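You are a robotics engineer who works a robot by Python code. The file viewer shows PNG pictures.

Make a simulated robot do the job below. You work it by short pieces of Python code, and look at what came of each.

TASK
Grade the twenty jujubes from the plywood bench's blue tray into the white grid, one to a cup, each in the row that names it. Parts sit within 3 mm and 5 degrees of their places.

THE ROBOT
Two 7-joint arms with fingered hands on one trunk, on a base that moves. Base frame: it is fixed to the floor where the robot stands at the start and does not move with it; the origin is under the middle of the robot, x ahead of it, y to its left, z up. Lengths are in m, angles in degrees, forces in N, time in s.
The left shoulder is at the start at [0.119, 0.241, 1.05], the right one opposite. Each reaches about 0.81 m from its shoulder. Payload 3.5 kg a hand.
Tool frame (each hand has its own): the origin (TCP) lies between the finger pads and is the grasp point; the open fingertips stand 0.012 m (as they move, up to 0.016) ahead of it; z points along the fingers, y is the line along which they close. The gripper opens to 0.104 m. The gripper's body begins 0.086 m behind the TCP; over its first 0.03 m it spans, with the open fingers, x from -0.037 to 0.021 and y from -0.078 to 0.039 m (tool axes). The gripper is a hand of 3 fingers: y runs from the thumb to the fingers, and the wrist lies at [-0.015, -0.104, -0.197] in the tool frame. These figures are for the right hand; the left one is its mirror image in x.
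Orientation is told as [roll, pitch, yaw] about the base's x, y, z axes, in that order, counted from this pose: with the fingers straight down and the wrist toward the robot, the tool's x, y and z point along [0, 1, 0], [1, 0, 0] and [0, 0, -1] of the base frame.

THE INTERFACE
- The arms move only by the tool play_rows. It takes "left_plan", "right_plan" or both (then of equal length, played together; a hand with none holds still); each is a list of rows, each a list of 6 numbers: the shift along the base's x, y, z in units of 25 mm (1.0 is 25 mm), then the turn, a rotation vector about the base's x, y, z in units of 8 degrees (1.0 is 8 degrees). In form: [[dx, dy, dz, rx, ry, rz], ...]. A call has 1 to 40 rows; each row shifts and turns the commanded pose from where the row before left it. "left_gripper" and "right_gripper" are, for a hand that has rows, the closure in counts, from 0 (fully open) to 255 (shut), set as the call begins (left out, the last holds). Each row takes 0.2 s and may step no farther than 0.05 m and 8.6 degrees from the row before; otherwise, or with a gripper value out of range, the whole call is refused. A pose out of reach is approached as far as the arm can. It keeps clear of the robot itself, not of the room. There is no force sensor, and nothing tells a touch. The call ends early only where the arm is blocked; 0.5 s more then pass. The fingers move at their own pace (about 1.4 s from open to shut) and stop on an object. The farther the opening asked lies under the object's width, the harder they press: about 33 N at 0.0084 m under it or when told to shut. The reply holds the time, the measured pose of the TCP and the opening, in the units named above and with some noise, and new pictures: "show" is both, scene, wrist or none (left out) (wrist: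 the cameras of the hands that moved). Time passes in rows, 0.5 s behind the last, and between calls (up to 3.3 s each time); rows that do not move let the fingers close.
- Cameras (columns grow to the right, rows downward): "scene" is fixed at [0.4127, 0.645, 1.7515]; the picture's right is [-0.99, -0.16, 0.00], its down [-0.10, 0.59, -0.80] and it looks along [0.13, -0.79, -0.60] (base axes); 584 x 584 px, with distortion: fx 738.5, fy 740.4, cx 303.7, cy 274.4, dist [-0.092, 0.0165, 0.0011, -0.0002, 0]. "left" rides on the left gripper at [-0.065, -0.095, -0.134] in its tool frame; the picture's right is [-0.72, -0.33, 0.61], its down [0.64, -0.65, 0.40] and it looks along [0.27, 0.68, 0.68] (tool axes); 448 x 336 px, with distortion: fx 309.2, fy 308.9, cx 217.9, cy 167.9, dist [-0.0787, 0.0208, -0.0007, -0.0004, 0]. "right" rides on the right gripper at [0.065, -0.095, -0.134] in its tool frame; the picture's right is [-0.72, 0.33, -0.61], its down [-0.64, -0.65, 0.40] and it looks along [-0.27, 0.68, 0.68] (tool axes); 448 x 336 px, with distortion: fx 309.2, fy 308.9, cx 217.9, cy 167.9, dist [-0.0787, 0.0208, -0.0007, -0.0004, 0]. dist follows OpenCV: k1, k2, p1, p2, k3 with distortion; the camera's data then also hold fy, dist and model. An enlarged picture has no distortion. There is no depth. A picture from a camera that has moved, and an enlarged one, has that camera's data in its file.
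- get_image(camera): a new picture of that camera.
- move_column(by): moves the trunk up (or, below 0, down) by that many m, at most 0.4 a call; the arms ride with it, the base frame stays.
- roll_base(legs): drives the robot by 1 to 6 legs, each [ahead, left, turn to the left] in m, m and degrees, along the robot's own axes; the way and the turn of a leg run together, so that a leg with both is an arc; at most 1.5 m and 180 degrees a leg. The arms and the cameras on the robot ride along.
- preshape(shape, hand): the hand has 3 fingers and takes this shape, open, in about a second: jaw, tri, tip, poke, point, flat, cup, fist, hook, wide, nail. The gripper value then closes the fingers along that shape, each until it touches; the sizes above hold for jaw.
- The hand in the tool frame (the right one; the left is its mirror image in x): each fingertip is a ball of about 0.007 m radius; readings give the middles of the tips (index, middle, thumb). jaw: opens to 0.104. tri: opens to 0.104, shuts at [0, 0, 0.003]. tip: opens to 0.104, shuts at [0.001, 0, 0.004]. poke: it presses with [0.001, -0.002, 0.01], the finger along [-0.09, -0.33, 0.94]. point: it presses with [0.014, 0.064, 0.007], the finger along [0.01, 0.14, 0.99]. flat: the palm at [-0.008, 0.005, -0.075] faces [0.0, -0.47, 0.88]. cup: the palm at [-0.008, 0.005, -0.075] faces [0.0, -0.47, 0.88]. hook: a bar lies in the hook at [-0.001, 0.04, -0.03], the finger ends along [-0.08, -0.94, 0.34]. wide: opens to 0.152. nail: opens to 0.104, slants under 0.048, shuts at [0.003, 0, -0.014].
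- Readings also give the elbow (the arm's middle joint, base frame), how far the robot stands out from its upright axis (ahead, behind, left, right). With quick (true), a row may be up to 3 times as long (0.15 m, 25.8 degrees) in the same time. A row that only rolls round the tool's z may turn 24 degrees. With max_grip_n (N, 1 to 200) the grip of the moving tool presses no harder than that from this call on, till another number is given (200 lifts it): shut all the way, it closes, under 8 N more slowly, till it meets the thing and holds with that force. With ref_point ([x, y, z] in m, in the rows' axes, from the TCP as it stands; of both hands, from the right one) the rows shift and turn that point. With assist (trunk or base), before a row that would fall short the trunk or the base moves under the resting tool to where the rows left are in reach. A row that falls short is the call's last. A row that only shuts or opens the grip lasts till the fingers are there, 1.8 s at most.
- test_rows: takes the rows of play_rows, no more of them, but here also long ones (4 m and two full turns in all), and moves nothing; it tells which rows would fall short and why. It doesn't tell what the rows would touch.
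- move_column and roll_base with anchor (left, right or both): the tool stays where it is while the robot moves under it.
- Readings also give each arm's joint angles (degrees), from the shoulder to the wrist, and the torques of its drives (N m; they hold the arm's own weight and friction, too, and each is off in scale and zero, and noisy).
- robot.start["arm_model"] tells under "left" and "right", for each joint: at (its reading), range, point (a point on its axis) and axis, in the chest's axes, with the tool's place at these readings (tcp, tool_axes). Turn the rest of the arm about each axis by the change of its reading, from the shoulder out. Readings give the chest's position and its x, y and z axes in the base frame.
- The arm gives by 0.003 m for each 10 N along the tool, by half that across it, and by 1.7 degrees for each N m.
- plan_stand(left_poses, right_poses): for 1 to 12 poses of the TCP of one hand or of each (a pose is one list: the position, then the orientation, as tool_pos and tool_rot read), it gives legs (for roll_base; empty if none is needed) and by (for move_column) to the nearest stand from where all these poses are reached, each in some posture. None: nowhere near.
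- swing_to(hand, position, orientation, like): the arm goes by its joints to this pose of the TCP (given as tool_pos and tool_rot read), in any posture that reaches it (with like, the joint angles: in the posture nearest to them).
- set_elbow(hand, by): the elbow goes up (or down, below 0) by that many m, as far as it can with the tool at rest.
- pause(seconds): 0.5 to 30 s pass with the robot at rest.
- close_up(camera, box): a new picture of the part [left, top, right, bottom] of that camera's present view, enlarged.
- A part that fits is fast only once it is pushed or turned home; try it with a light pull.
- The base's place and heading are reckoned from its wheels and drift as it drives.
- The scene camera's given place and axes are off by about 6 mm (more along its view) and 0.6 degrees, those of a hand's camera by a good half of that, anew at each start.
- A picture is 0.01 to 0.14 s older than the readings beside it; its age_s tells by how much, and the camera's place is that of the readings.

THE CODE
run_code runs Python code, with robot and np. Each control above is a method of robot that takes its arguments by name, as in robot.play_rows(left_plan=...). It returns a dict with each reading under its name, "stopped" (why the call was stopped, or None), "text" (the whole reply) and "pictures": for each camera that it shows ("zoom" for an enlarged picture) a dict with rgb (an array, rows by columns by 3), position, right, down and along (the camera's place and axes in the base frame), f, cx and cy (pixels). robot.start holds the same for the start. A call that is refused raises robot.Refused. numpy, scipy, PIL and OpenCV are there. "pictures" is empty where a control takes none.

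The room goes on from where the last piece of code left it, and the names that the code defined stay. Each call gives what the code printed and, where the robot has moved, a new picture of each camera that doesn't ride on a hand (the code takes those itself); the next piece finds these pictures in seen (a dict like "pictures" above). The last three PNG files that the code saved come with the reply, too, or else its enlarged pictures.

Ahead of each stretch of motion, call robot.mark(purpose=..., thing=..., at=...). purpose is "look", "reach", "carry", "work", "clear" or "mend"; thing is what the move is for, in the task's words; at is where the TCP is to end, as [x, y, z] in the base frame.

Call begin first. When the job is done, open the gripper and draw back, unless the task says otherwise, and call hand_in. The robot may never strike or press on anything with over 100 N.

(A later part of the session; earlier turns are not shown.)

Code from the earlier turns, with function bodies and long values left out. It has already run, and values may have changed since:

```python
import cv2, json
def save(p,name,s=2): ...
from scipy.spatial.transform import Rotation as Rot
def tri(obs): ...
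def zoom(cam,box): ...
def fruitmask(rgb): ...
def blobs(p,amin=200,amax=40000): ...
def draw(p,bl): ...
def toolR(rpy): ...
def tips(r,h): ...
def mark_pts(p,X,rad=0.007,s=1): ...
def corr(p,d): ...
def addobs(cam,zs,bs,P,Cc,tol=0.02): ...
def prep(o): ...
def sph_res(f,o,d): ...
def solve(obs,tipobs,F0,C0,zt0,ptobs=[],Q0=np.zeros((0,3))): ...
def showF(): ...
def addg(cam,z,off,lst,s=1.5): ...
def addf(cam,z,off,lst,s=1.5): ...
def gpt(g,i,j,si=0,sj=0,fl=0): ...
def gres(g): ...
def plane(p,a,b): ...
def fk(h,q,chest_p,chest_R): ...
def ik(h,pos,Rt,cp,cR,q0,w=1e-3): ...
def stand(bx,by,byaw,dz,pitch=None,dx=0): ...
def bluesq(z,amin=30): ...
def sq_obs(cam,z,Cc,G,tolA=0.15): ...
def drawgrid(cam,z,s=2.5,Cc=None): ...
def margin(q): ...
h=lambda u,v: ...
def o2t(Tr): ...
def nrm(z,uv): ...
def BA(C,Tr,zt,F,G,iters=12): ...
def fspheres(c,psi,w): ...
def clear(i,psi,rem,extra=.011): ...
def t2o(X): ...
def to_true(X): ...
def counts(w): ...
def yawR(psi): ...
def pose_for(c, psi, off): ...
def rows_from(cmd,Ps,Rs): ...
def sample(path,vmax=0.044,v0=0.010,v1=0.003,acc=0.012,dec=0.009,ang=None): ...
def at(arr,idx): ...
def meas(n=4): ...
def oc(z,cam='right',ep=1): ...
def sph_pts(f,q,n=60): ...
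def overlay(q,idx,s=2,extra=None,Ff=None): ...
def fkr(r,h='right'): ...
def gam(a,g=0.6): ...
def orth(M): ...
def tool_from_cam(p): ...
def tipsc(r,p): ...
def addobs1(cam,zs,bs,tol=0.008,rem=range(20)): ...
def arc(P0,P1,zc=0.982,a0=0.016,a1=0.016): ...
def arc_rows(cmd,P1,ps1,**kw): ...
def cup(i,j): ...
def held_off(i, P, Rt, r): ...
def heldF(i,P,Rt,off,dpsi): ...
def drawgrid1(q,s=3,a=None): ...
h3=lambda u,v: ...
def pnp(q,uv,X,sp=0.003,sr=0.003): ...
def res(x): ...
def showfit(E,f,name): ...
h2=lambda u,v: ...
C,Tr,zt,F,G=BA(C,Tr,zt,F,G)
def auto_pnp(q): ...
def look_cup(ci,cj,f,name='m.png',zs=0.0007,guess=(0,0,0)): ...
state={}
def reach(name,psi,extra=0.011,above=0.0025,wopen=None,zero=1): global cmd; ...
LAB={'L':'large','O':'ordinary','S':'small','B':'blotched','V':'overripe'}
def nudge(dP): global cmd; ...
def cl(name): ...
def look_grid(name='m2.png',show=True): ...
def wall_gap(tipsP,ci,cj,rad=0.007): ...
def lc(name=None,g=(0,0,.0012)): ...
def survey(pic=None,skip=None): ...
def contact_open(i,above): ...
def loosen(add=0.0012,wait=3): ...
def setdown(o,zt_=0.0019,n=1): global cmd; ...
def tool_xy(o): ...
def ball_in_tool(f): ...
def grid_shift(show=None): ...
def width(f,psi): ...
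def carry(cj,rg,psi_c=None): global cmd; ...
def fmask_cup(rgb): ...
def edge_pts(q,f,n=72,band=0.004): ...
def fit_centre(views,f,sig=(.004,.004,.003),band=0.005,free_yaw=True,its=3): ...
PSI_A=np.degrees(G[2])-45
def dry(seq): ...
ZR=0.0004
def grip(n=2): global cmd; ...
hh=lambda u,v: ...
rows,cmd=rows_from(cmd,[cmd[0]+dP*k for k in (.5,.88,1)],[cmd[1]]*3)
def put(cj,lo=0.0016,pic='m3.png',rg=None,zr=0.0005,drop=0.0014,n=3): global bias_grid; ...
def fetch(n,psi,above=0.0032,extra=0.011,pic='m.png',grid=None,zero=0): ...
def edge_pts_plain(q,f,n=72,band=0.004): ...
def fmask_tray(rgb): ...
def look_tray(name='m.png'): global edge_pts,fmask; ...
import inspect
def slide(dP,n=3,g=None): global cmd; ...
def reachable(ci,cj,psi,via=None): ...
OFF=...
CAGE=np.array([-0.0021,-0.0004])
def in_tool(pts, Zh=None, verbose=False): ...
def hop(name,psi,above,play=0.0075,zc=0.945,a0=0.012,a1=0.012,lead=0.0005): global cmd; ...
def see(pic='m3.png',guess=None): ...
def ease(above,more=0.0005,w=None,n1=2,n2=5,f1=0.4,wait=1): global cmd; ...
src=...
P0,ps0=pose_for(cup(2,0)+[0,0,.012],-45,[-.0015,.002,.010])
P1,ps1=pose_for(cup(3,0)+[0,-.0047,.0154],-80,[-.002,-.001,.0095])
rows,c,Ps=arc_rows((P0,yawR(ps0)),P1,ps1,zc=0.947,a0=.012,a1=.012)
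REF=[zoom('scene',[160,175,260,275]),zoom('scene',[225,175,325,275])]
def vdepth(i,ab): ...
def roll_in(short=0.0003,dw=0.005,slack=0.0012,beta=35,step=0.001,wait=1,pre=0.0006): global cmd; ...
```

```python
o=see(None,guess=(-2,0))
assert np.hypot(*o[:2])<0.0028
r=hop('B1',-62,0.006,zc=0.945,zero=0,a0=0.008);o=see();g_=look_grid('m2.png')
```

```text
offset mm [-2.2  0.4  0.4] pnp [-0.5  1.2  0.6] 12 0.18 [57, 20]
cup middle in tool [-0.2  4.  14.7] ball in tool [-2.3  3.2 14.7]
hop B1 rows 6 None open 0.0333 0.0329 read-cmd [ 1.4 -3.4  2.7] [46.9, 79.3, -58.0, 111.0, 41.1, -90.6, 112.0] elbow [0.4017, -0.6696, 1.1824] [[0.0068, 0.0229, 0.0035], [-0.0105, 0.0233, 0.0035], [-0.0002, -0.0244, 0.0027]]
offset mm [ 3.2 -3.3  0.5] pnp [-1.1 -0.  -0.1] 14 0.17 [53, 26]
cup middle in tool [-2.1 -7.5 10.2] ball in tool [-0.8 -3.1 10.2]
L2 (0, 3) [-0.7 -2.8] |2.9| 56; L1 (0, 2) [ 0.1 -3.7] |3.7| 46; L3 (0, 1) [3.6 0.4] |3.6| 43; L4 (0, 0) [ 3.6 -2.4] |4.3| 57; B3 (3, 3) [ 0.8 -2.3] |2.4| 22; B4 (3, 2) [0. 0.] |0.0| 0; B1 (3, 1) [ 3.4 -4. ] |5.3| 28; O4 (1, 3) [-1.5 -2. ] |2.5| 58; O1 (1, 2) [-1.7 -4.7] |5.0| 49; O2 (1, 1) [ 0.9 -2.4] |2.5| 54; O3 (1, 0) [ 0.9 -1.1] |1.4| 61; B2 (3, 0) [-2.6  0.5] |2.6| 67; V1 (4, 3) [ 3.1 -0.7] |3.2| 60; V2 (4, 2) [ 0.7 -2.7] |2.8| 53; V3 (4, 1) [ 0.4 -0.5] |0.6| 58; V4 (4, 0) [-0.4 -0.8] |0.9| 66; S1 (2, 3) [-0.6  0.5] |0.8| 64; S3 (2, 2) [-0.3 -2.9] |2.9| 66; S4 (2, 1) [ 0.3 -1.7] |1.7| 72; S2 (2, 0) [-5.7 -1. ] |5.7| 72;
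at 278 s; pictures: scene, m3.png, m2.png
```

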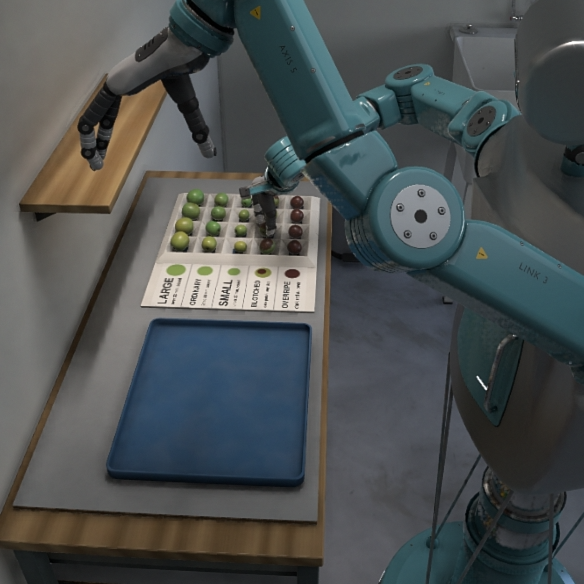

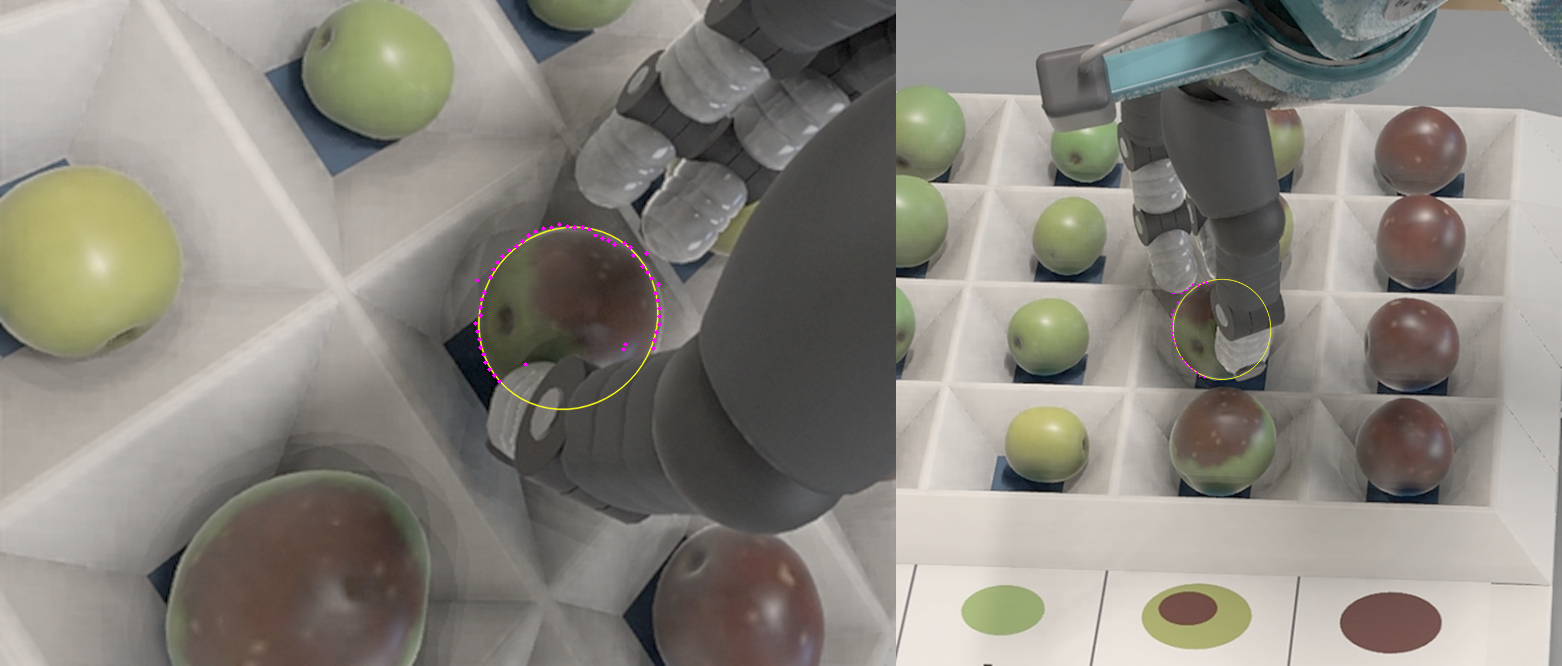

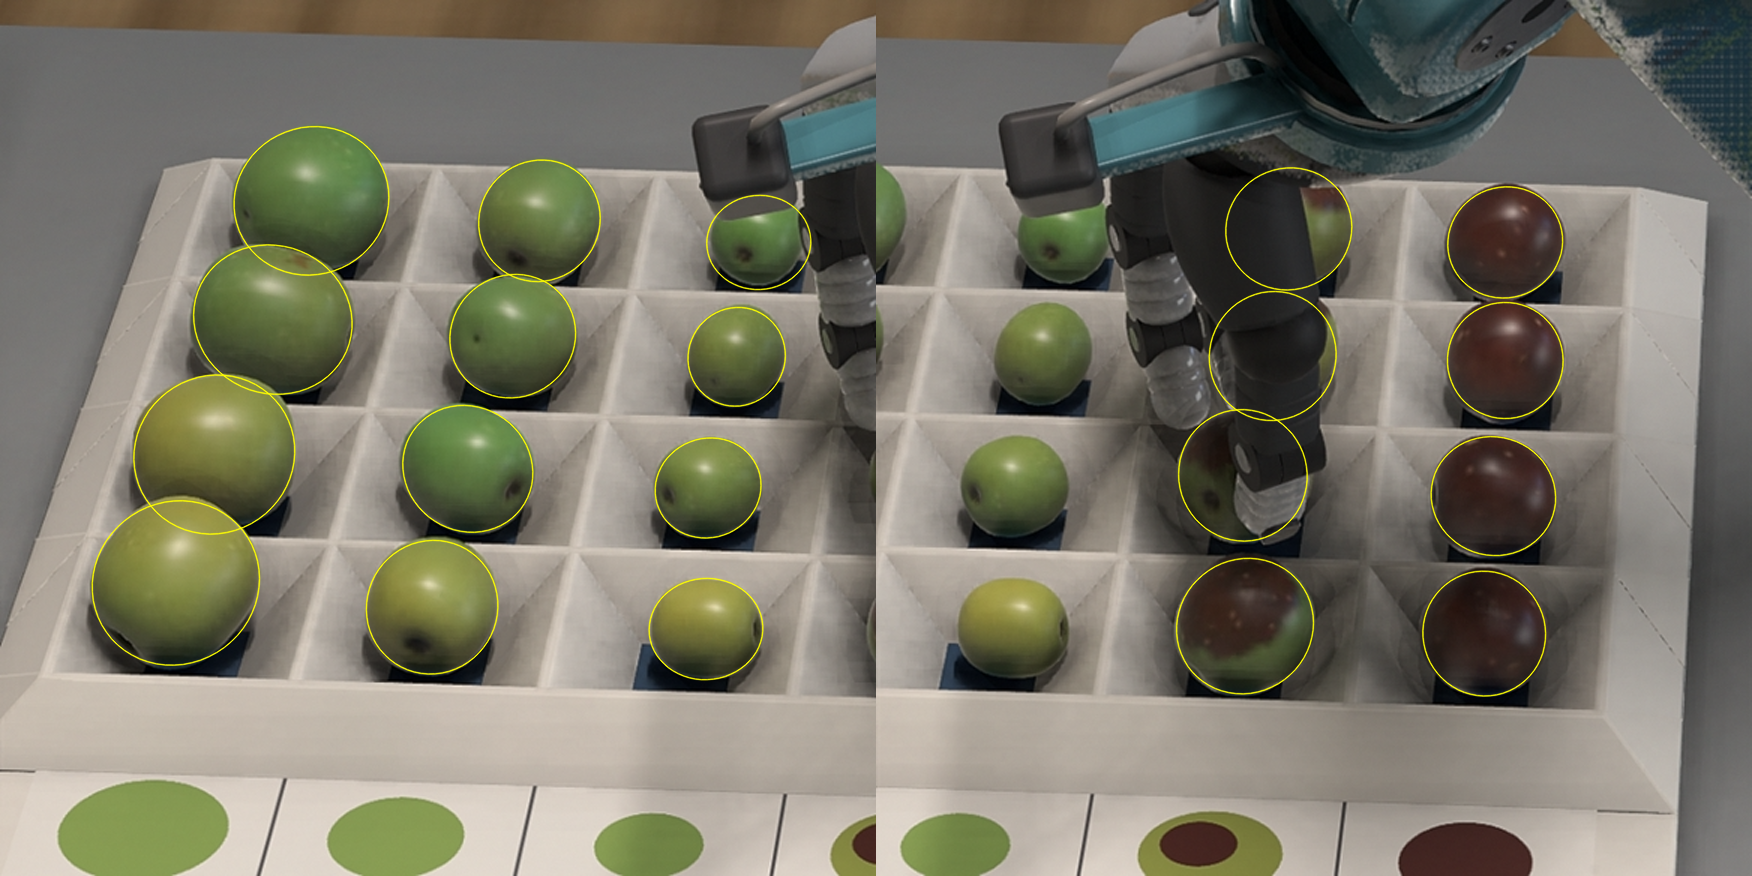

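```python
def close_in(gap=0.0008,slack=0.0012,dw=0.0):
    global cmd
    i=state['i'];w=state['w']-dw;yf=w/2+.0072;b,m=state['ball'],state['mid'];ab=b[2]-0.0035
    u0=max(0.,yf-vdepth(i,ab)-b[1]-gap);lat=np.clip(0.75*m[0]+0.25*b[0]-CAGE[0],-.003,.003)
    p=np.array([lat,-u0,-slack]);s=[.45,.82,1.] if u0>0.004 else [.6,1.]
    rows,cmd=rows_from(cmd,[cmd[0]+cmd[1]@p*x for x in s],[cmd[1]]*len(s))
    robot.mark(purpose='mend',thing=LAB[state['name'][0]]+' jujube to the middle of its cup',at=[float(x) for x in cmd[0]])
    kw=dict(right_gripper=counts(w)) if dw else {}
    r=robot.play_rows(right_plan=rows,**kw);state['w']=w
    print('close_in',np.round(p*1000,1),'expect middle at',np.round((m-p)*1000,1),r['stopped']);return r
close_in();o=see(None)
r=roll_in(dw=0,slack=0.0004,short=0.0008);o=see(guess=(0,-1))
```

```text
close_in [ 0.4 -7.  -1.2] expect middle at [-2.4 -0.4 11.4] None
offset mm [ 3.1 -3.4  0.4] pnp [-1.2  1.   0.6] 15 0.17 [61, 29]
cup middle in tool [-2.3 -0.7 10.5] ball in tool [-1.2  3.9 10.5]
roll_in [ 0.  -7.3 -5.2] u0 0.4 rows 9 expect middle at [-2.4  6.6 15.7] None 0.032 [[0.006, 0.0234, 0.0041], [-0.0108, 0.0249, 0.0047], [0.0002, -0.025, 0.0042]]
offset mm [2.2 4.5 0.4] pnp [-1.4 -0.6  0.2] 16 0.12 [60, 31]
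cup middle in tool [-2.5  8.2 13.7] ball in tool [ 1.5  5.3 13.7]
at 281 s; pictures: scene, m3.png
```

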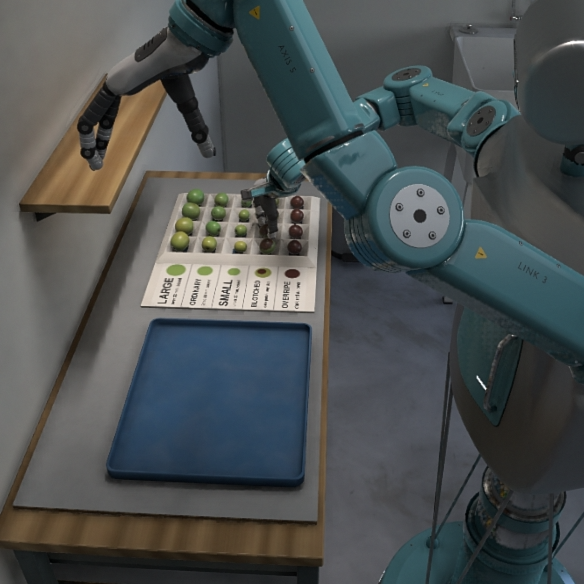

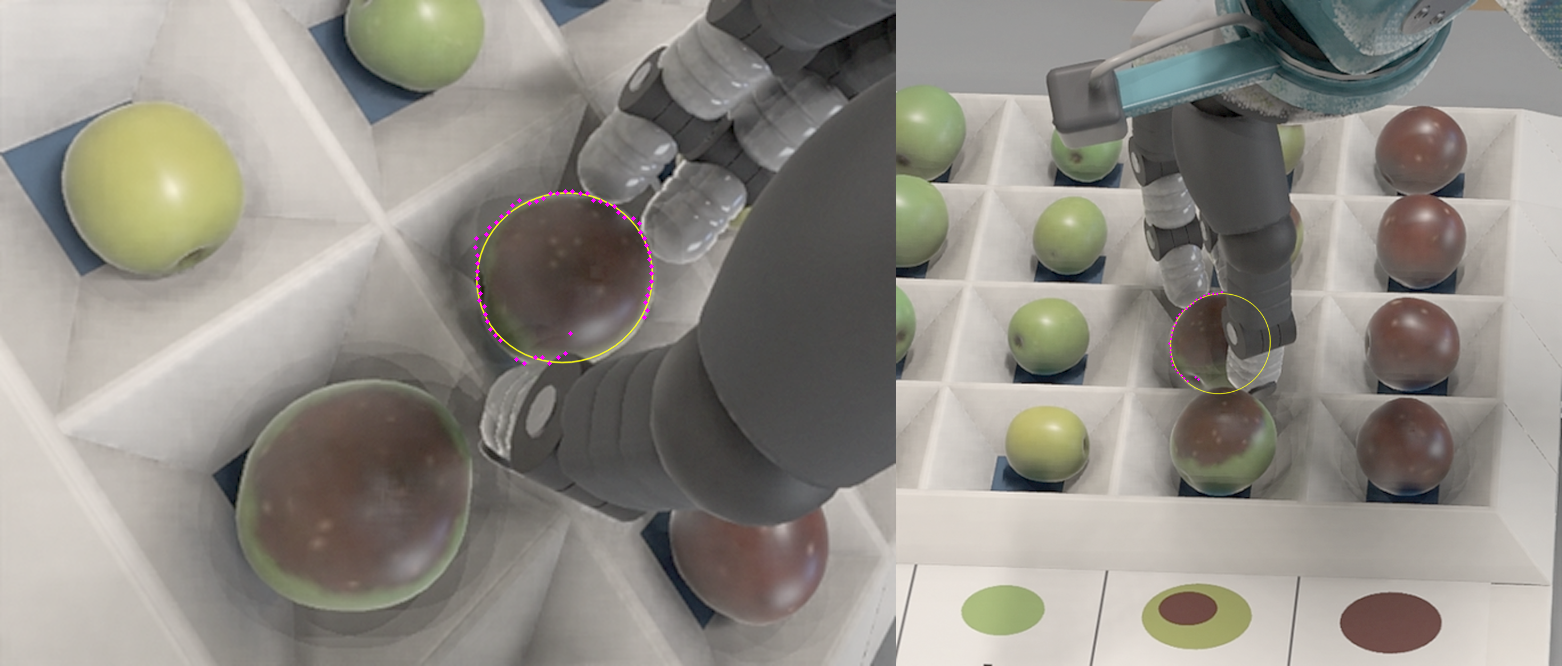

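```python
GX=np.array([-0.0033,-0.0006])
def move_to(P,ps,n,zdelay=0.0,g=None,**kw):
    global cmd
    t=np.arange(1,n+1)/n;s=t*t*(3-2*t)*0.5+0.5*t;tz=np.clip((t-zdelay)/(1-zdelay),0,1);sz=tz*tz*(3-2*tz)
    rv=Rot.from_matrix(yawR(ps)@cmd[1].T).as_rotvec();d=P-cmd[0]
    rows,cmd=rows_from(cmd,[cmd[0]+d*[a,a,b] for a,b in zip(s,sz)],[Rot.from_rotvec(rv*a).as_matrix()@cmd[1] for a in s])
    if g is not None: kw['right_gripper']=g
    r=robot.play_rows(right_plan=rows,**kw);print('move read-cmd',np.round((np.array(r['right_tool_pos'])-cmd[0])*1000,1),r['stopped'],r['right_grip_width']);return r
OFF['B1']=(2.2,4.5);i=state['i']
ball=cup(3,1)+[.0022,.0045,F[i,5]+ZR]
P,ps=pose_for(ball,PSI_A,[GX[0],GX[1],0.0035+0.0047])
robot.mark(purpose='mend',thing='blotched jujube that rolled off the middle of its cup',at=[float(x) for x in P])
r=move_to(P+[0,0.0005,-0.0015],ps,4,zdelay=0.25);state['psi']=PSI_A
o=see();g_=look_grid(show=False)
```

```text
move read-cmd [ 0.1 -0.   4.8] None 0.0348
offset mm [2.7 4.7 0.5] pnp [-1.1  0.7  1.3] 18 0.24 [49, 38]
cup middle in tool [-8.3  1.  10.1] ball in tool [-3.   0.2 10.2]
L2 (0, 3) [-0.7 -3.1] |3.2| 55; L1 (0, 2) [ 0.  -3.7] |3.7| 46; L3 (0, 1) [3.5 0.1] |3.5| 43; L4 (0, 0) [ 3.5 -2.4] |4.3| 58; B3 (3, 3) [0. 0.] |0.0| 0; B4 (3, 2) [-3.1 -1. ] |3.3| 20; B1 (3, 1) [2.6 4.1] |4.9| 40; O4 (1, 3) [-1.6 -2.3] |2.8| 59; O1 (1, 2) [-1.8 -5.1] |5.4| 50; O2 (1, 1) [ 0.8 -2.6] |2.7| 54; O3 (1, 0) [ 0.8 -1.1] |1.3| 57; B2 (3, 0) [-2.7 -0.1] |2.7| 65; V1 (4, 3) [ 3. -1.] |3.2| 60; V2 (4, 2) [ 0.6 -2.9] |3.0| 53; V3 (4, 1) [ 0.3 -0.6] |0.7| 57; V4 (4, 0) [-0.5 -1.3] |1.4| 66; S1 (2, 3) [-0.4 -3. ] |3.0| 17; S3 (2, 2) [-0.2 -2.7] |2.7| 71; S4 (2, 1) [ 0.1 -1.9] |1.9| 72; S2 (2, 0) [-5.9 -1.1] |6.0| 72;
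at 282 s; pictures: scene, m3.png
```

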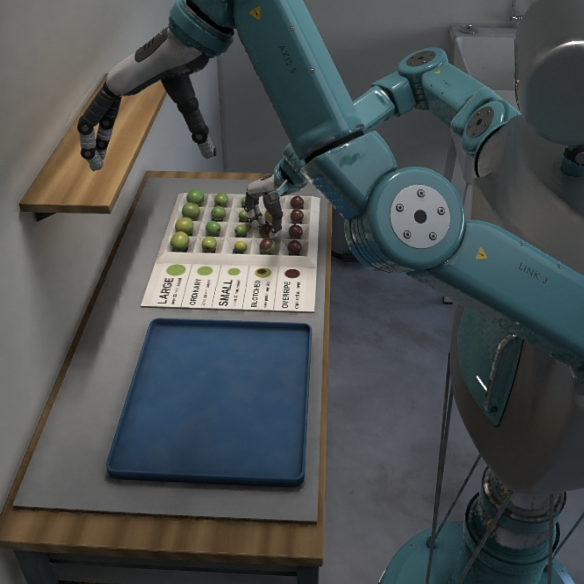

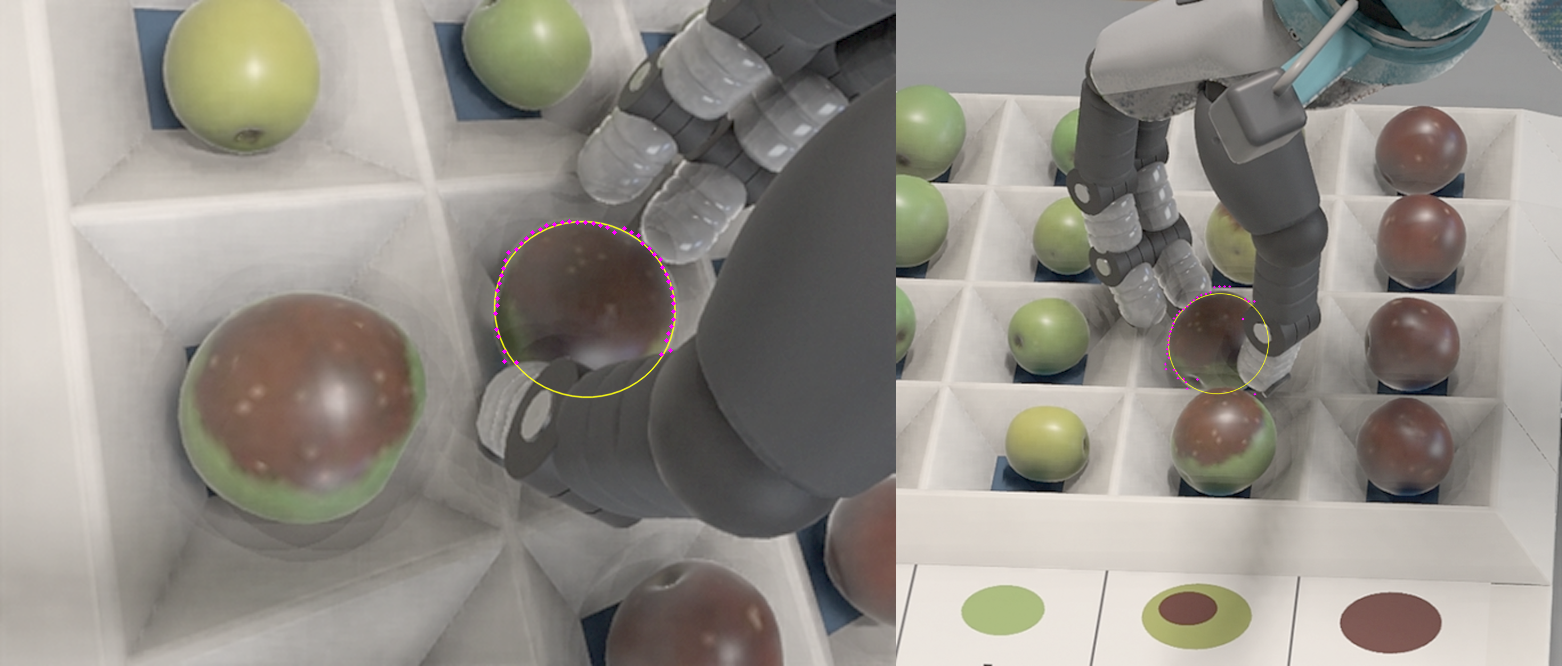

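```python
def pinch(dt,n=2):
    global cmd
    rows,cmd=rows_from(cmd,[cmd[0]+cmd[1]@np.asarray(dt)]*3,[cmd[1]]*3)
    r=robot.play_rows(right_plan=rows,right_gripper=255,max_grip_n=n)
    print('pinch',r['right_grip_width'],'expected',round(contact_open(state['i'],0.005)-0.0035,4),r['right_fingertips'],'read-cmd',np.round((np.array(r['right_tool_pos'])-cmd[0])*1000,1));return r
rg=pinch([0.0003,0.0,-0.002]);o=see();print(grid_shift())
```

```text
pinch 0.0211 expected 0.0235 [[0.0055, 0.0162, 0.0043], [-0.0113, 0.017, 0.0031], [-0.0005, -0.0237, 0.0034]] read-cmd [-0.9 -0.2  3.2]
offset mm [0.9 4.9 0.4] pnp [-1.2 -1.   1.3] 18 0.19 [44, 32]
cup middle in tool [-8.2  1.2 11. ] ball in tool [-3.8 -1.1 11. ]
grid moved mm [ 0.14 -0.07] deg 0.01 n 26 med 0.05
[ 0.0001 -0.0001  0.0001]
at 284 s; pictures: scene, m3.png
```

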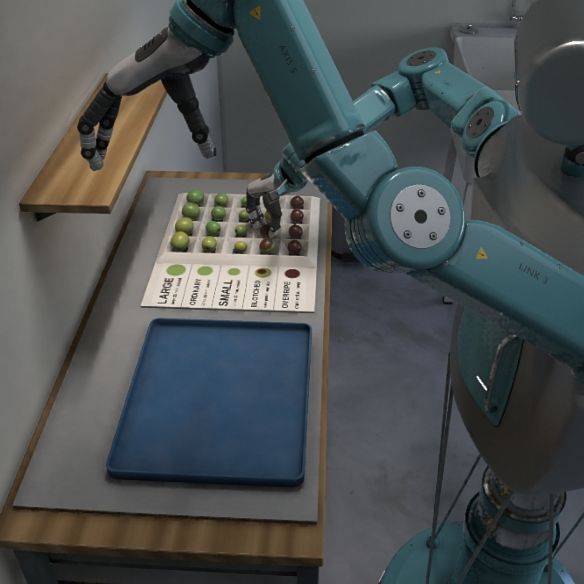

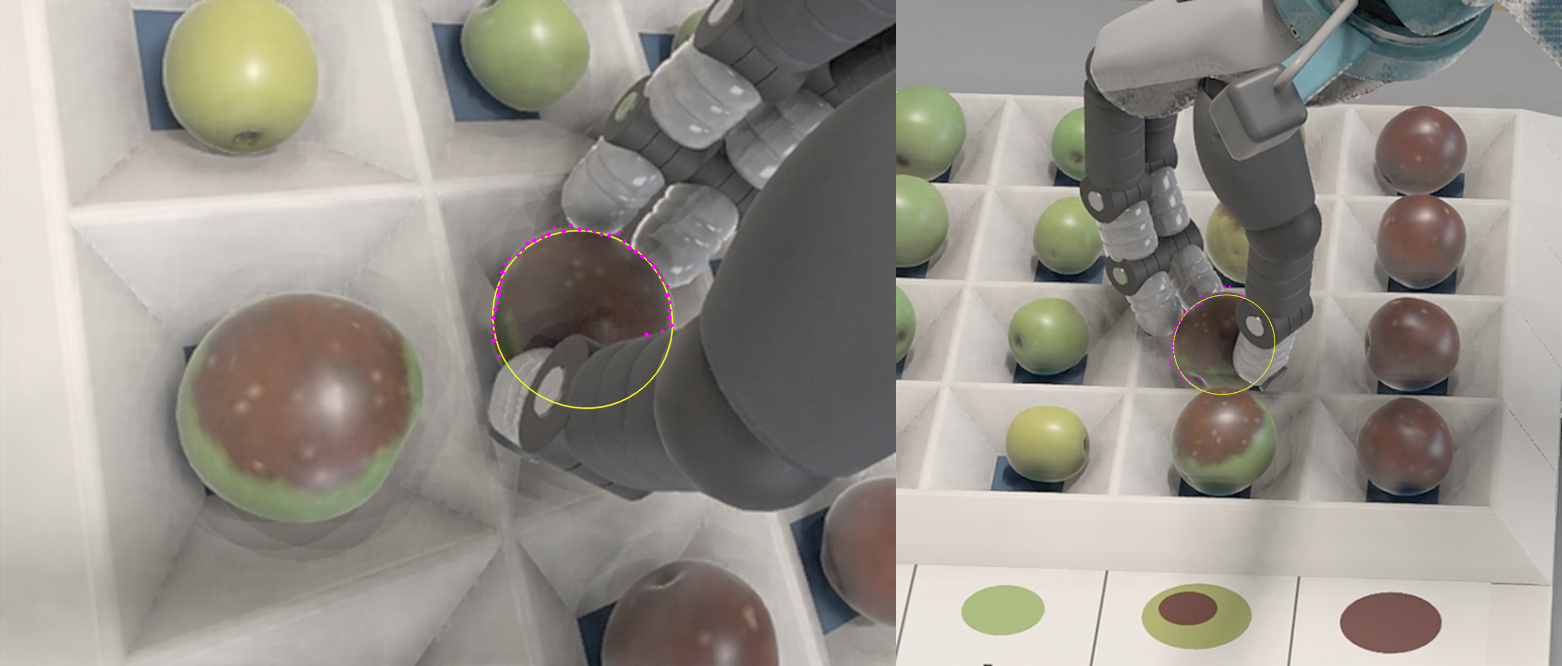

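```python
def see2(pic='m3.png',g=(0,0,.002)):
    # held fruit: its place in the hand is known, so the hand's pose over the grid gives its offset
    ci,cj=state['cup'];f=state['f'];mid=cup(ci,cj)+[0,0,f[5]+ZR]
    o=look_cup(ci,cj,f,name=pic,zs=0.002,guess=g)
    T=in_tool([mid,mid+o-[0,0,ZR]]);state.update(mid=T[0],o=o,ball2=T[1])
    print('cup middle in tool',np.round(T[0]*1000,1),'ball in tool',np.round(T[1]*1000,1),'held at',np.round(state['ball']*1000,1));return o
AIMT=np.array([0.0007,0.0])
def centre(lift=0.0025,n=3):
    global cmd
    d=state['mid']-state['ball'];d[:2]+=AIMT;d[2]=-lift
    S=[(.15,.7),(.65,1),(1,1)] if n==3 else [(.5,.8),(1,1)]
    rows,cmd=rows_from(cmd,[cmd[0]+cmd[1]@(d*[a,a,b]) for a,b in S],[cmd[1]]*len(S))
    robot.mark(purpose='mend',thing=LAB[state['name'][0]]+' jujube to the middle of its cup',at=[float(x) for x in cmd[0]])
    r=robot.play_rows(right_plan=rows);print('centre',np.round(d*1000,1),r['stopped'],r['right_grip_width'],r['right_fingertips'],'read-cmd',np.round((np.array(r['right_tool_pos'])-cmd[0])*1000,1));return r
r=centre();o=see2()
```

```text
centre [-3.7  2.3 -2.5] None 0.0202 [[0.0063, 0.0147, 0.0042], [-0.0115, 0.0158, 0.0042], [0.0005, -0.0222, 0.0036]] read-cmd [-1.8 -1.4  0.8]
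offset mm [-1.4  1.3  0.6] pnp [-1.2  0.4  1.1] 20 0.16 [45, 29]
cup middle in tool [-3.5 -0.7 10.5] ball in tool [-3.3 -2.5 10.2] held at [-3.8 -1.1 11. ]
at 285 s; pictures: scene, m3.png
```

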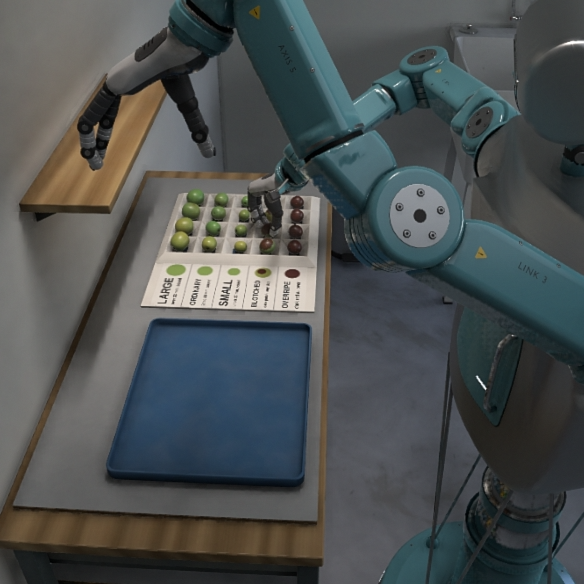

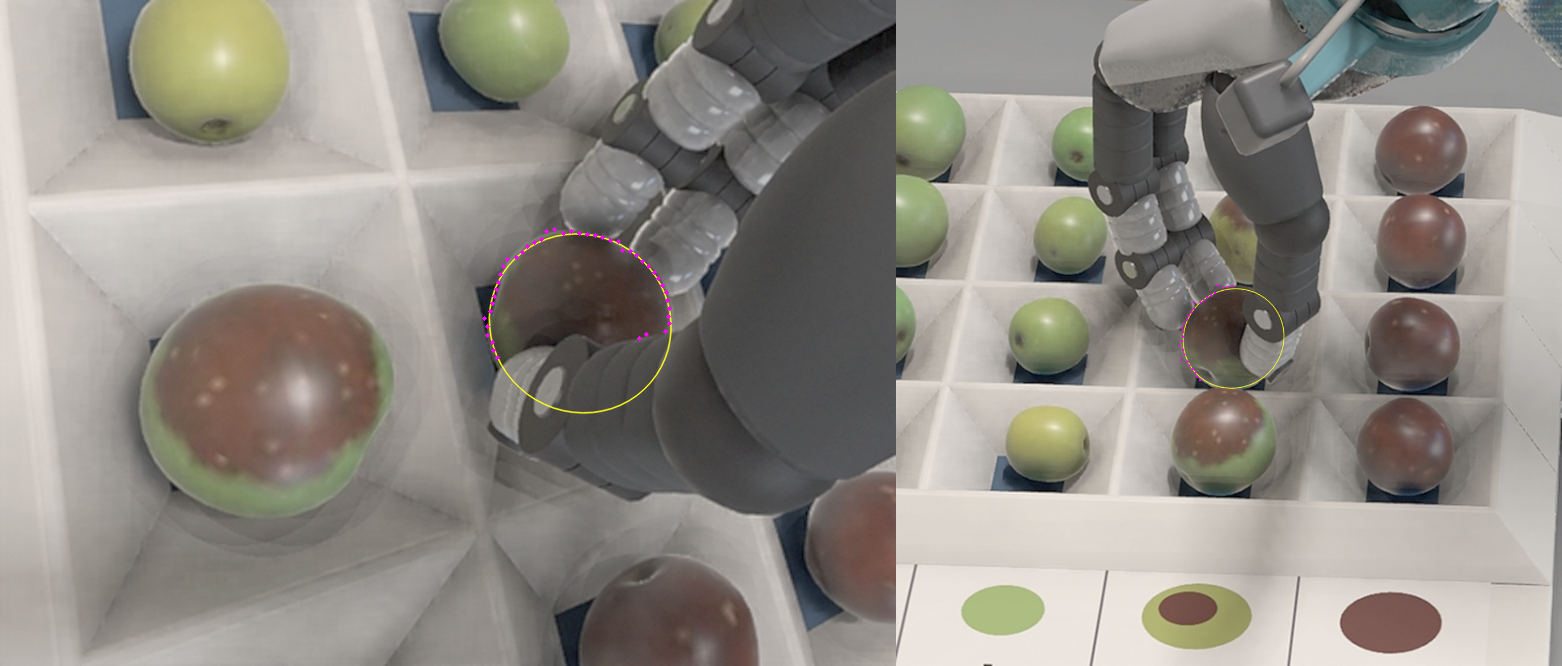

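```python
def let_go(w,wait=2):
    robot.mark(purpose='clear',thing=LAB[state['name'][0]]+' jujube',at=[float(x) for x in cmd[0]])
    r=robot.play_rows(right_plan=[[0.]*6]*(1+wait),right_gripper=counts(w));state['w']=w
    print('let go',round(w,4),r['right_grip_width'],r['right_fingertips']);return r
r=slide(cmd[1]@np.array([-.0009,-.0012,-.0008]),2);o=see2(None,g=(-.002,.001,.001))
ab=state['mid'][2]-0.0035
r=let_go(contact_open(state['i'],ab)+0.0012);o=see(guess=(0,0))
```

```text
read-cmd [-1.1 -1.8  0.9] None 0.0202
offset mm [-2.2  0.   1.1] pnp [-0.4 -0.   0.4] 21 0.26 [45, 31]
cup middle in tool [-1.9 -0.8 11.3] ball in tool [-3.2 -2.5 10.6] held at [-3.8 -1.1 11. ]
let go 0.0264 0.0265 [[0.0063, 0.0203, 0.0042], [-0.0111, 0.0205, 0.0043], [-0.0001, -0.022, 0.0035]]
offset mm [-0.6 -0.5  0.4] pnp [-0.7 -0.2 -0.1] 19 0.15 [50, 34]
cup middle in tool [-2.6 -0.2 11.5] ball in tool [-3.3 -0.4 11.5]
at 287 s; pictures: scene, m3.png
```

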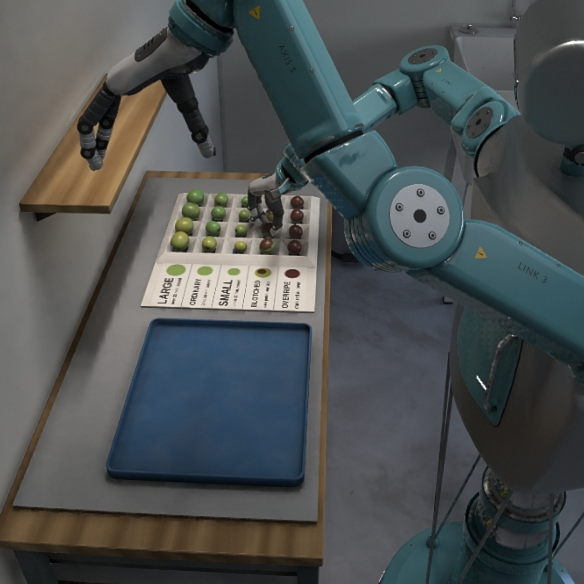

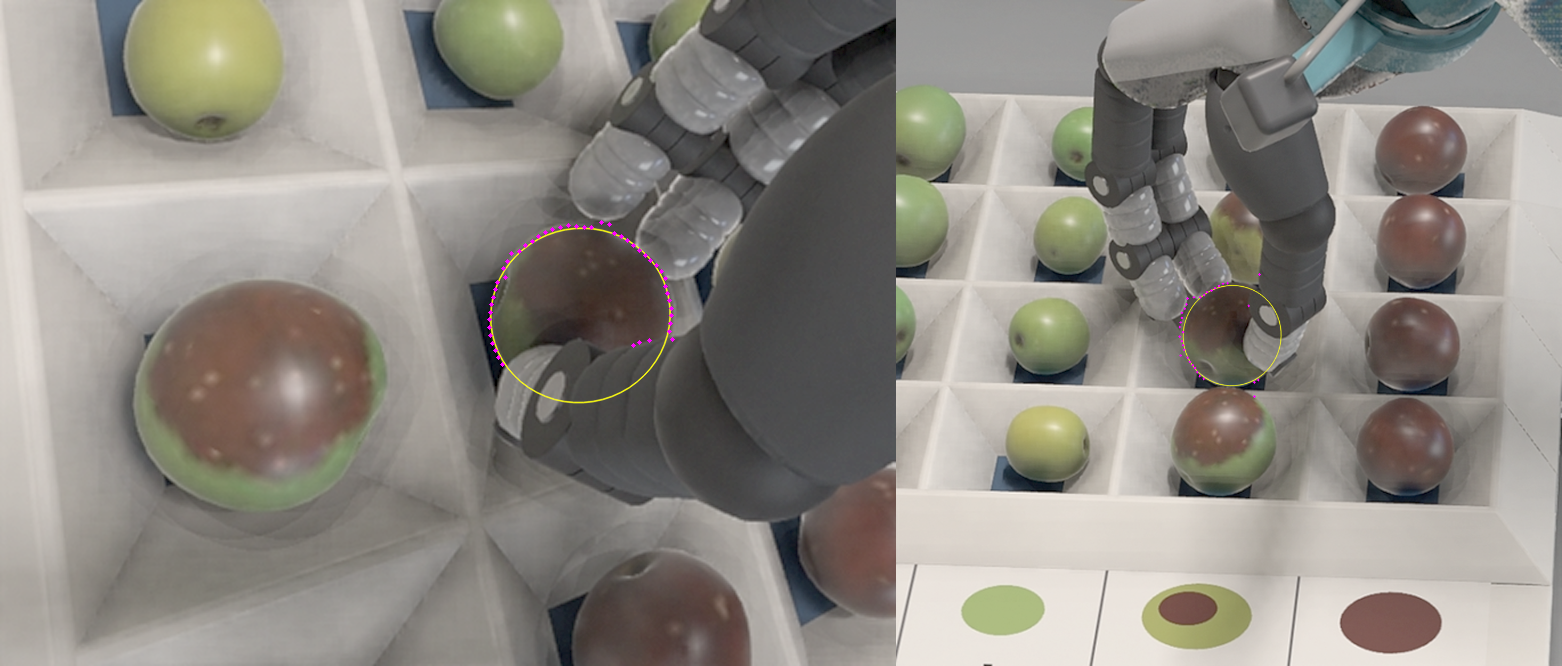

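```python
o=see(None,guess=(0,0));assert np.hypot(*o[:2])<0.0022
CAGE=np.array([-0.0028,-0.0004])
r=hop('B4',PSI_A,0.0062,play=0.0085,zc=0.945,zero=1,a0=0.008,lead=0.0003);o=see();g_=look_grid(show=False)
```

```text
offset mm [-0.6 -0.5  0.4] pnp [-0.7 -0.2 -0.1] 20 0.17 [50, 34]
cup middle in tool [-2.6 -0.2 11.5] ball in tool [-3.3 -0.4 11.5]
hop B4 rows 7 None open 0.0344 0.0348 read-cmd [ 0.6 -1.5  3.1] [41.3, 93.3, -60.2, 108.8, 42.8, -59.9, 91.4] elbow [0.3603, -0.6958, 1.2337] [[0.0064, 0.0242, 0.0043], [-0.0118, 0.0242, 0.0035], [0.0003, -0.0249, 0.0038]]
offset mm [ 0.2 -2.2  2. ] pnp [-1.4  0.7  0.6] 28 0.17 [53, 39]
cup middle in tool [-0.2 -5.3 10.1] ball in tool [-1.8 -3.8 10.1]
L2 (0, 3) [-0.7 -3.3] |3.4| 55; L1 (0, 2) [ 0.1 -3.6] |3.6| 46; L3 (0, 1) [ 3.6 -0.2] |3.6| 43; L4 (0, 0) [ 3.5 -2.6] |4.4| 57; B3 (3, 3) [7.2 1.3] |7.4| 41; B4 (3, 2) [ 4.5 -0.4] |4.5| 52; B1 (3, 1) [-0.7 -1. ] |1.3| 48; O4 (1, 3) [-1.6 -2.6] |3.0| 59; O1 (1, 2) [-1.8 -5.2] |5.5| 50; O2 (1, 1) [ 0.8 -2.8] |2.9| 54; O3 (1, 0) [ 0.8 -1.4] |1.6| 59; B2 (3, 0) [-2.6  0.1] |2.6| 63; V1 (4, 3) [ 3.1 -1.2] |3.3| 60; V2 (4, 2) [ 0.7 -3.1] |3.2| 53; V3 (4, 1) [ 0.2 -0.7] |0.8| 57; V4 (4, 0) [-0.4 -2.1] |2.2| 65; S1 (2, 3) [-0.4 -2.8] |2.8| 64; S3 (2, 2) [-0.6 -3.5] |3.6| 67; S4 (2, 1) [-0.  -2.3] |2.3| 72; S2 (2, 0) [-5.9 -1.5] |6.1| 72;
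at 291 s; pictures: scene, m3.png
```

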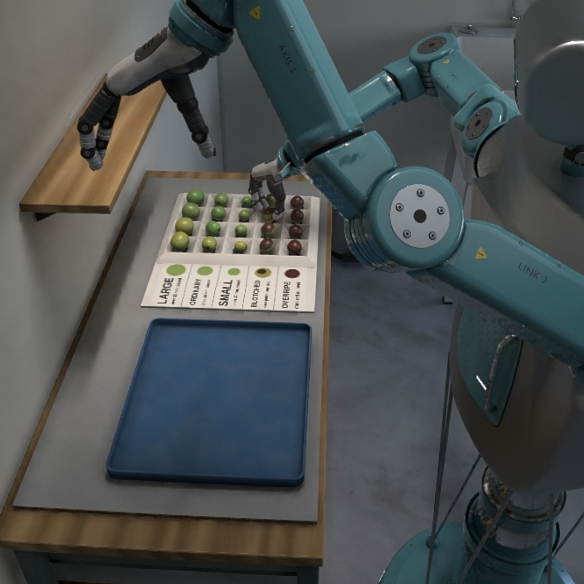

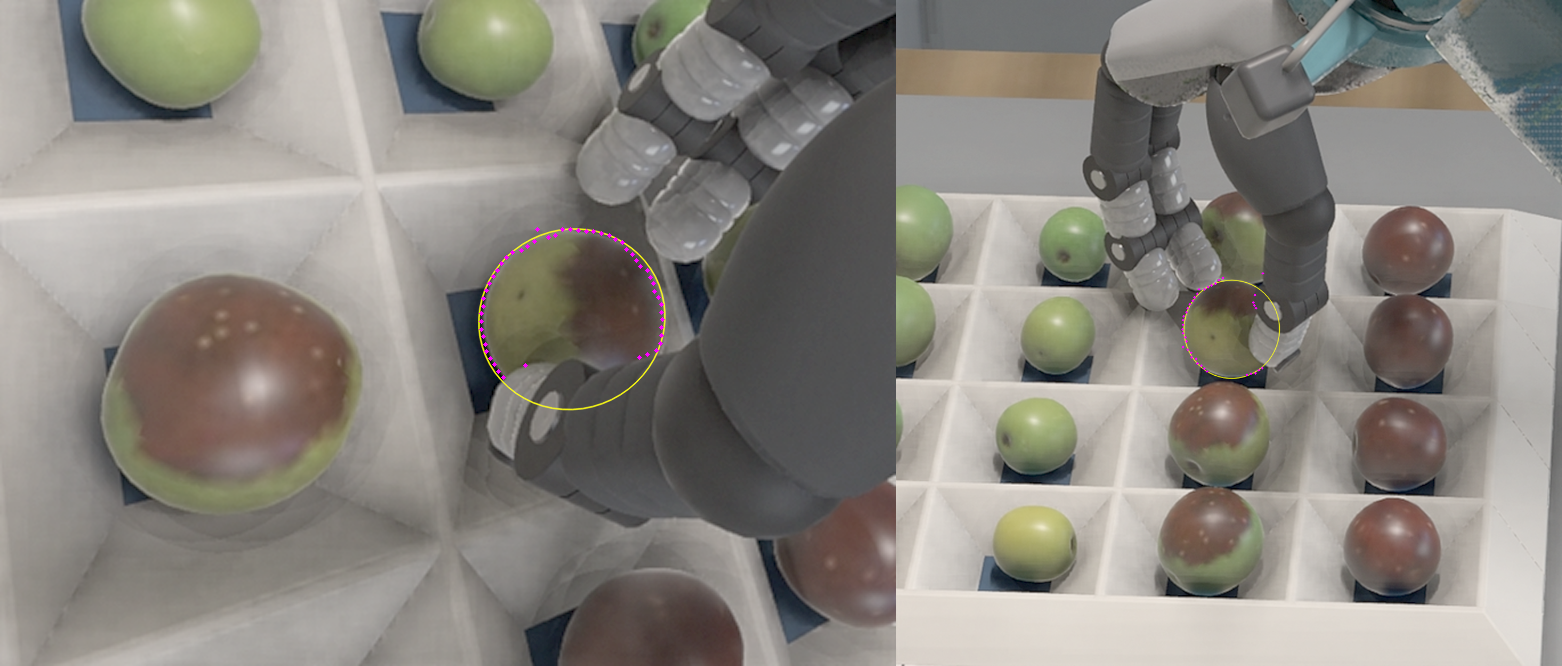

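```python
NOW=[zoom('scene',[160,175,260,275]),zoom('scene',[225,175,325,275])]
def grad(z):
    g=cv2.GaussianBlur(np.log(z['rgb'].astype(np.float32).mean(2)+5),(0,0),1.2);return np.hypot(cv2.Sobel(g,cv2.CV_32F,1,0),cv2.Sobel(g,cv2.CV_32F,0,1))
ims=[]
for a,b in zip(REF,NOW):
    A,B=np.clip(grad(a)*500,0,255),np.clip(grad(b)*500,0,255);ims.append(np.dstack([A,B,B]).astype(np.uint8))
save(np.hstack(ims),'m.png',1.5)
print(grid_shift())
```

```text
grid moved mm [ 0.15 -0.08] deg 0.0 n 27 med 0.05
[ 0.0001 -0.0001  0.0001]
at 292 s; pictures: m.png
```

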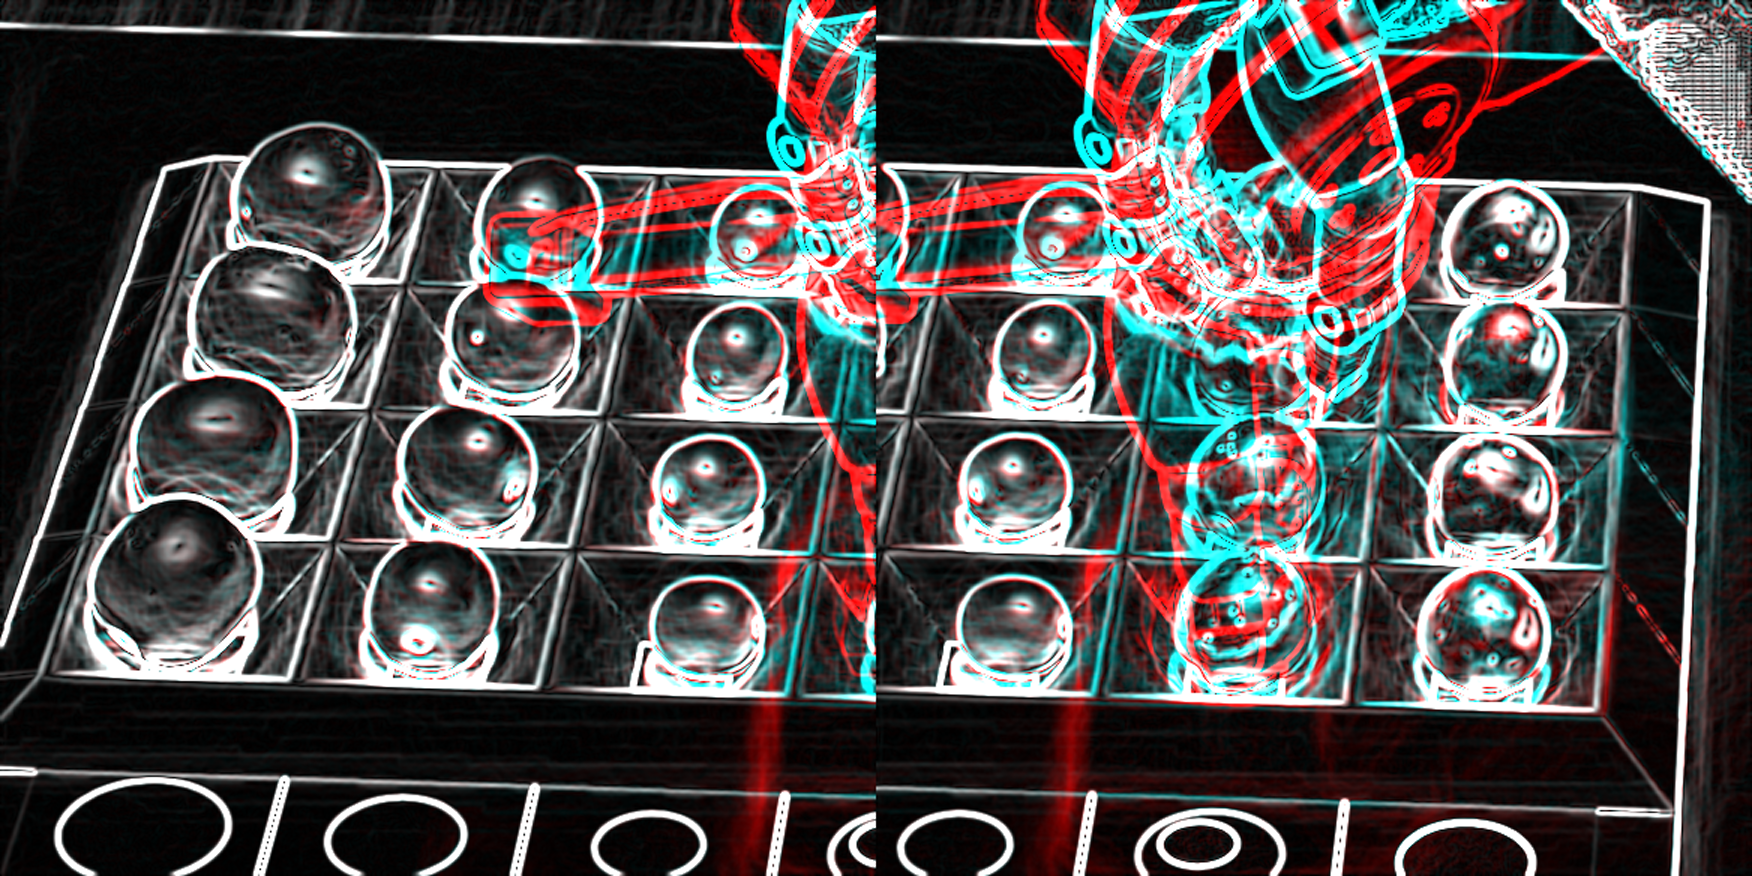

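```python
MIDT=np.array([-0.0027,0.0002])
def take(lift=0.0022,first=0.001,n=2,gain=0.9,pre=(0,0)):
    global cmd
    d=np.r_[gain*(state['mid'][:2]-MIDT),-lift];p0=np.array([pre[0],pre[1],-first])
    pts=[p0]*3+[p0+(d-p0)*[a,a,b] for a,b in [(.2,.7),(.7,1),(1,1)]]
    rows,cmd=rows_from(cmd,[cmd[0]+cmd[1]@p for p in pts],[cmd[1]]*len(pts))
    robot.mark(purpose='mend',thing=LAB[state['name'][0]]+' jujube to the middle of its cup',at=[float(x) for x in cmd[0]])
    r=robot.play_rows(right_plan=rows,right_gripper=255,max_grip_n=n)
    print('take',np.round(d*1000,1),r['stopped'],r['right_grip_width'],r['right_fingertips'],'read-cmd',np.round((np.array(r['right_tool_pos'])-cmd[0])*1000,1));return r
r=take();o=see2()
```

```text
take [ 2.3 -4.9 -2.2] None 0.022 [[0.0053, 0.0185, 0.0038], [-0.0115, 0.011, 0.004], [0.0, -0.0222, 0.0028]] read-cmd [-0.7 -1.4  0. ]
offset mm [0.8 5.4 1.1] pnp [-0.7  1.1 -0.2] 22 0.14 [57, 48]
cup middle in tool [-0.4  0.9 10.8] ball in tool [ 4.3 -1.8 10.1] held at [-1.8 -3.8 10.1]
at 293 s; pictures: scene, m3.png
```

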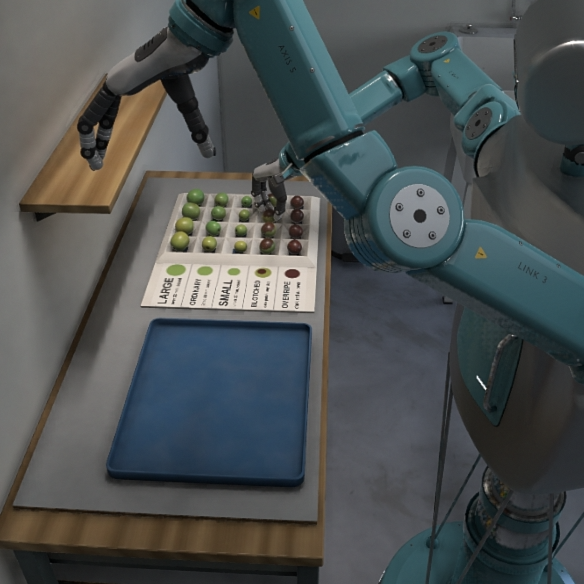

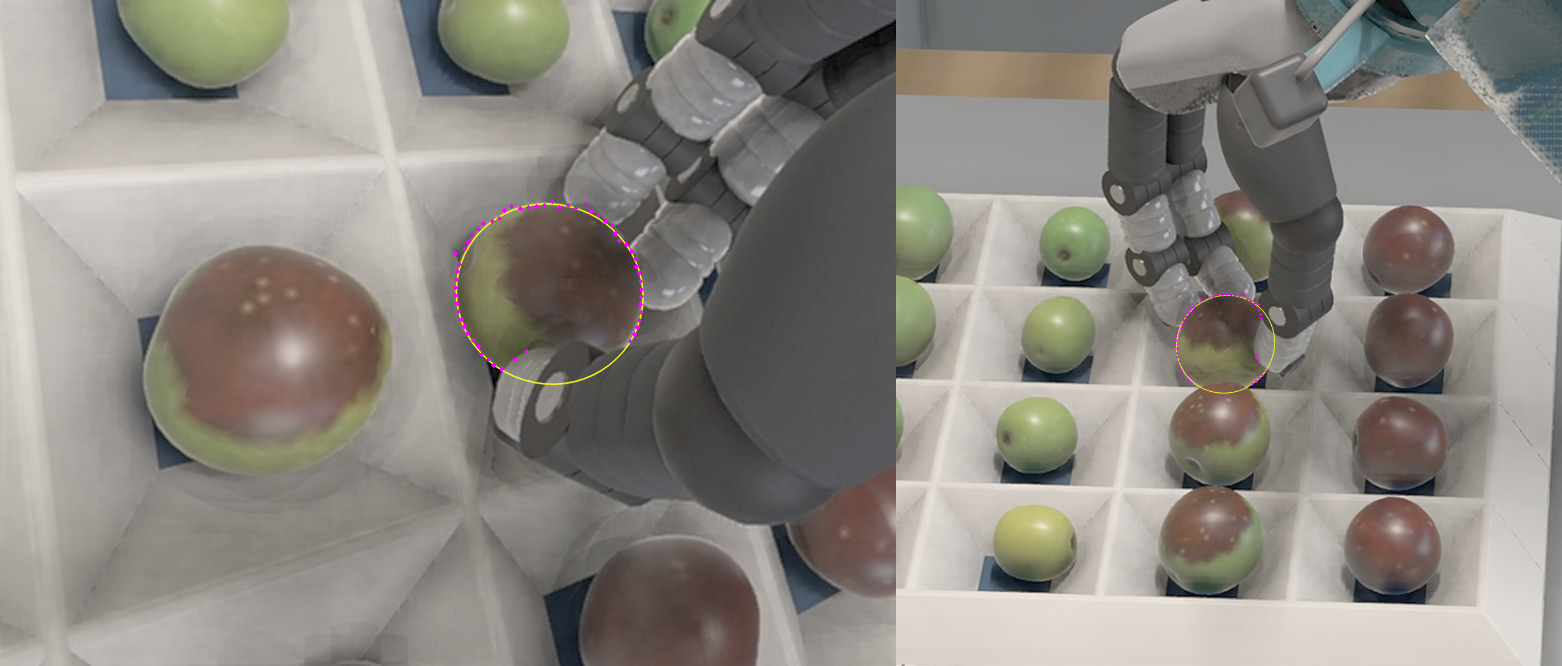

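```python
r=slide(cmd[1]@np.array([-.0044,.0012,-.0007]),3);o=see2(g=(0,0,.001))
```

```text
read-cmd [ 0.2 -2.1 -0.4] None 0.0192
offset mm [-0.4  2.7  0.5] pnp [-2.  -0.   0.2] 21 0.22 [59, 49]
cup middle in tool [ 3.5 -0.3 10.2] ball in tool [ 5.4 -2.4 10.1] held at [-1.8 -3.8 10.1]
at 294 s; pictures: scene, m3.png
```

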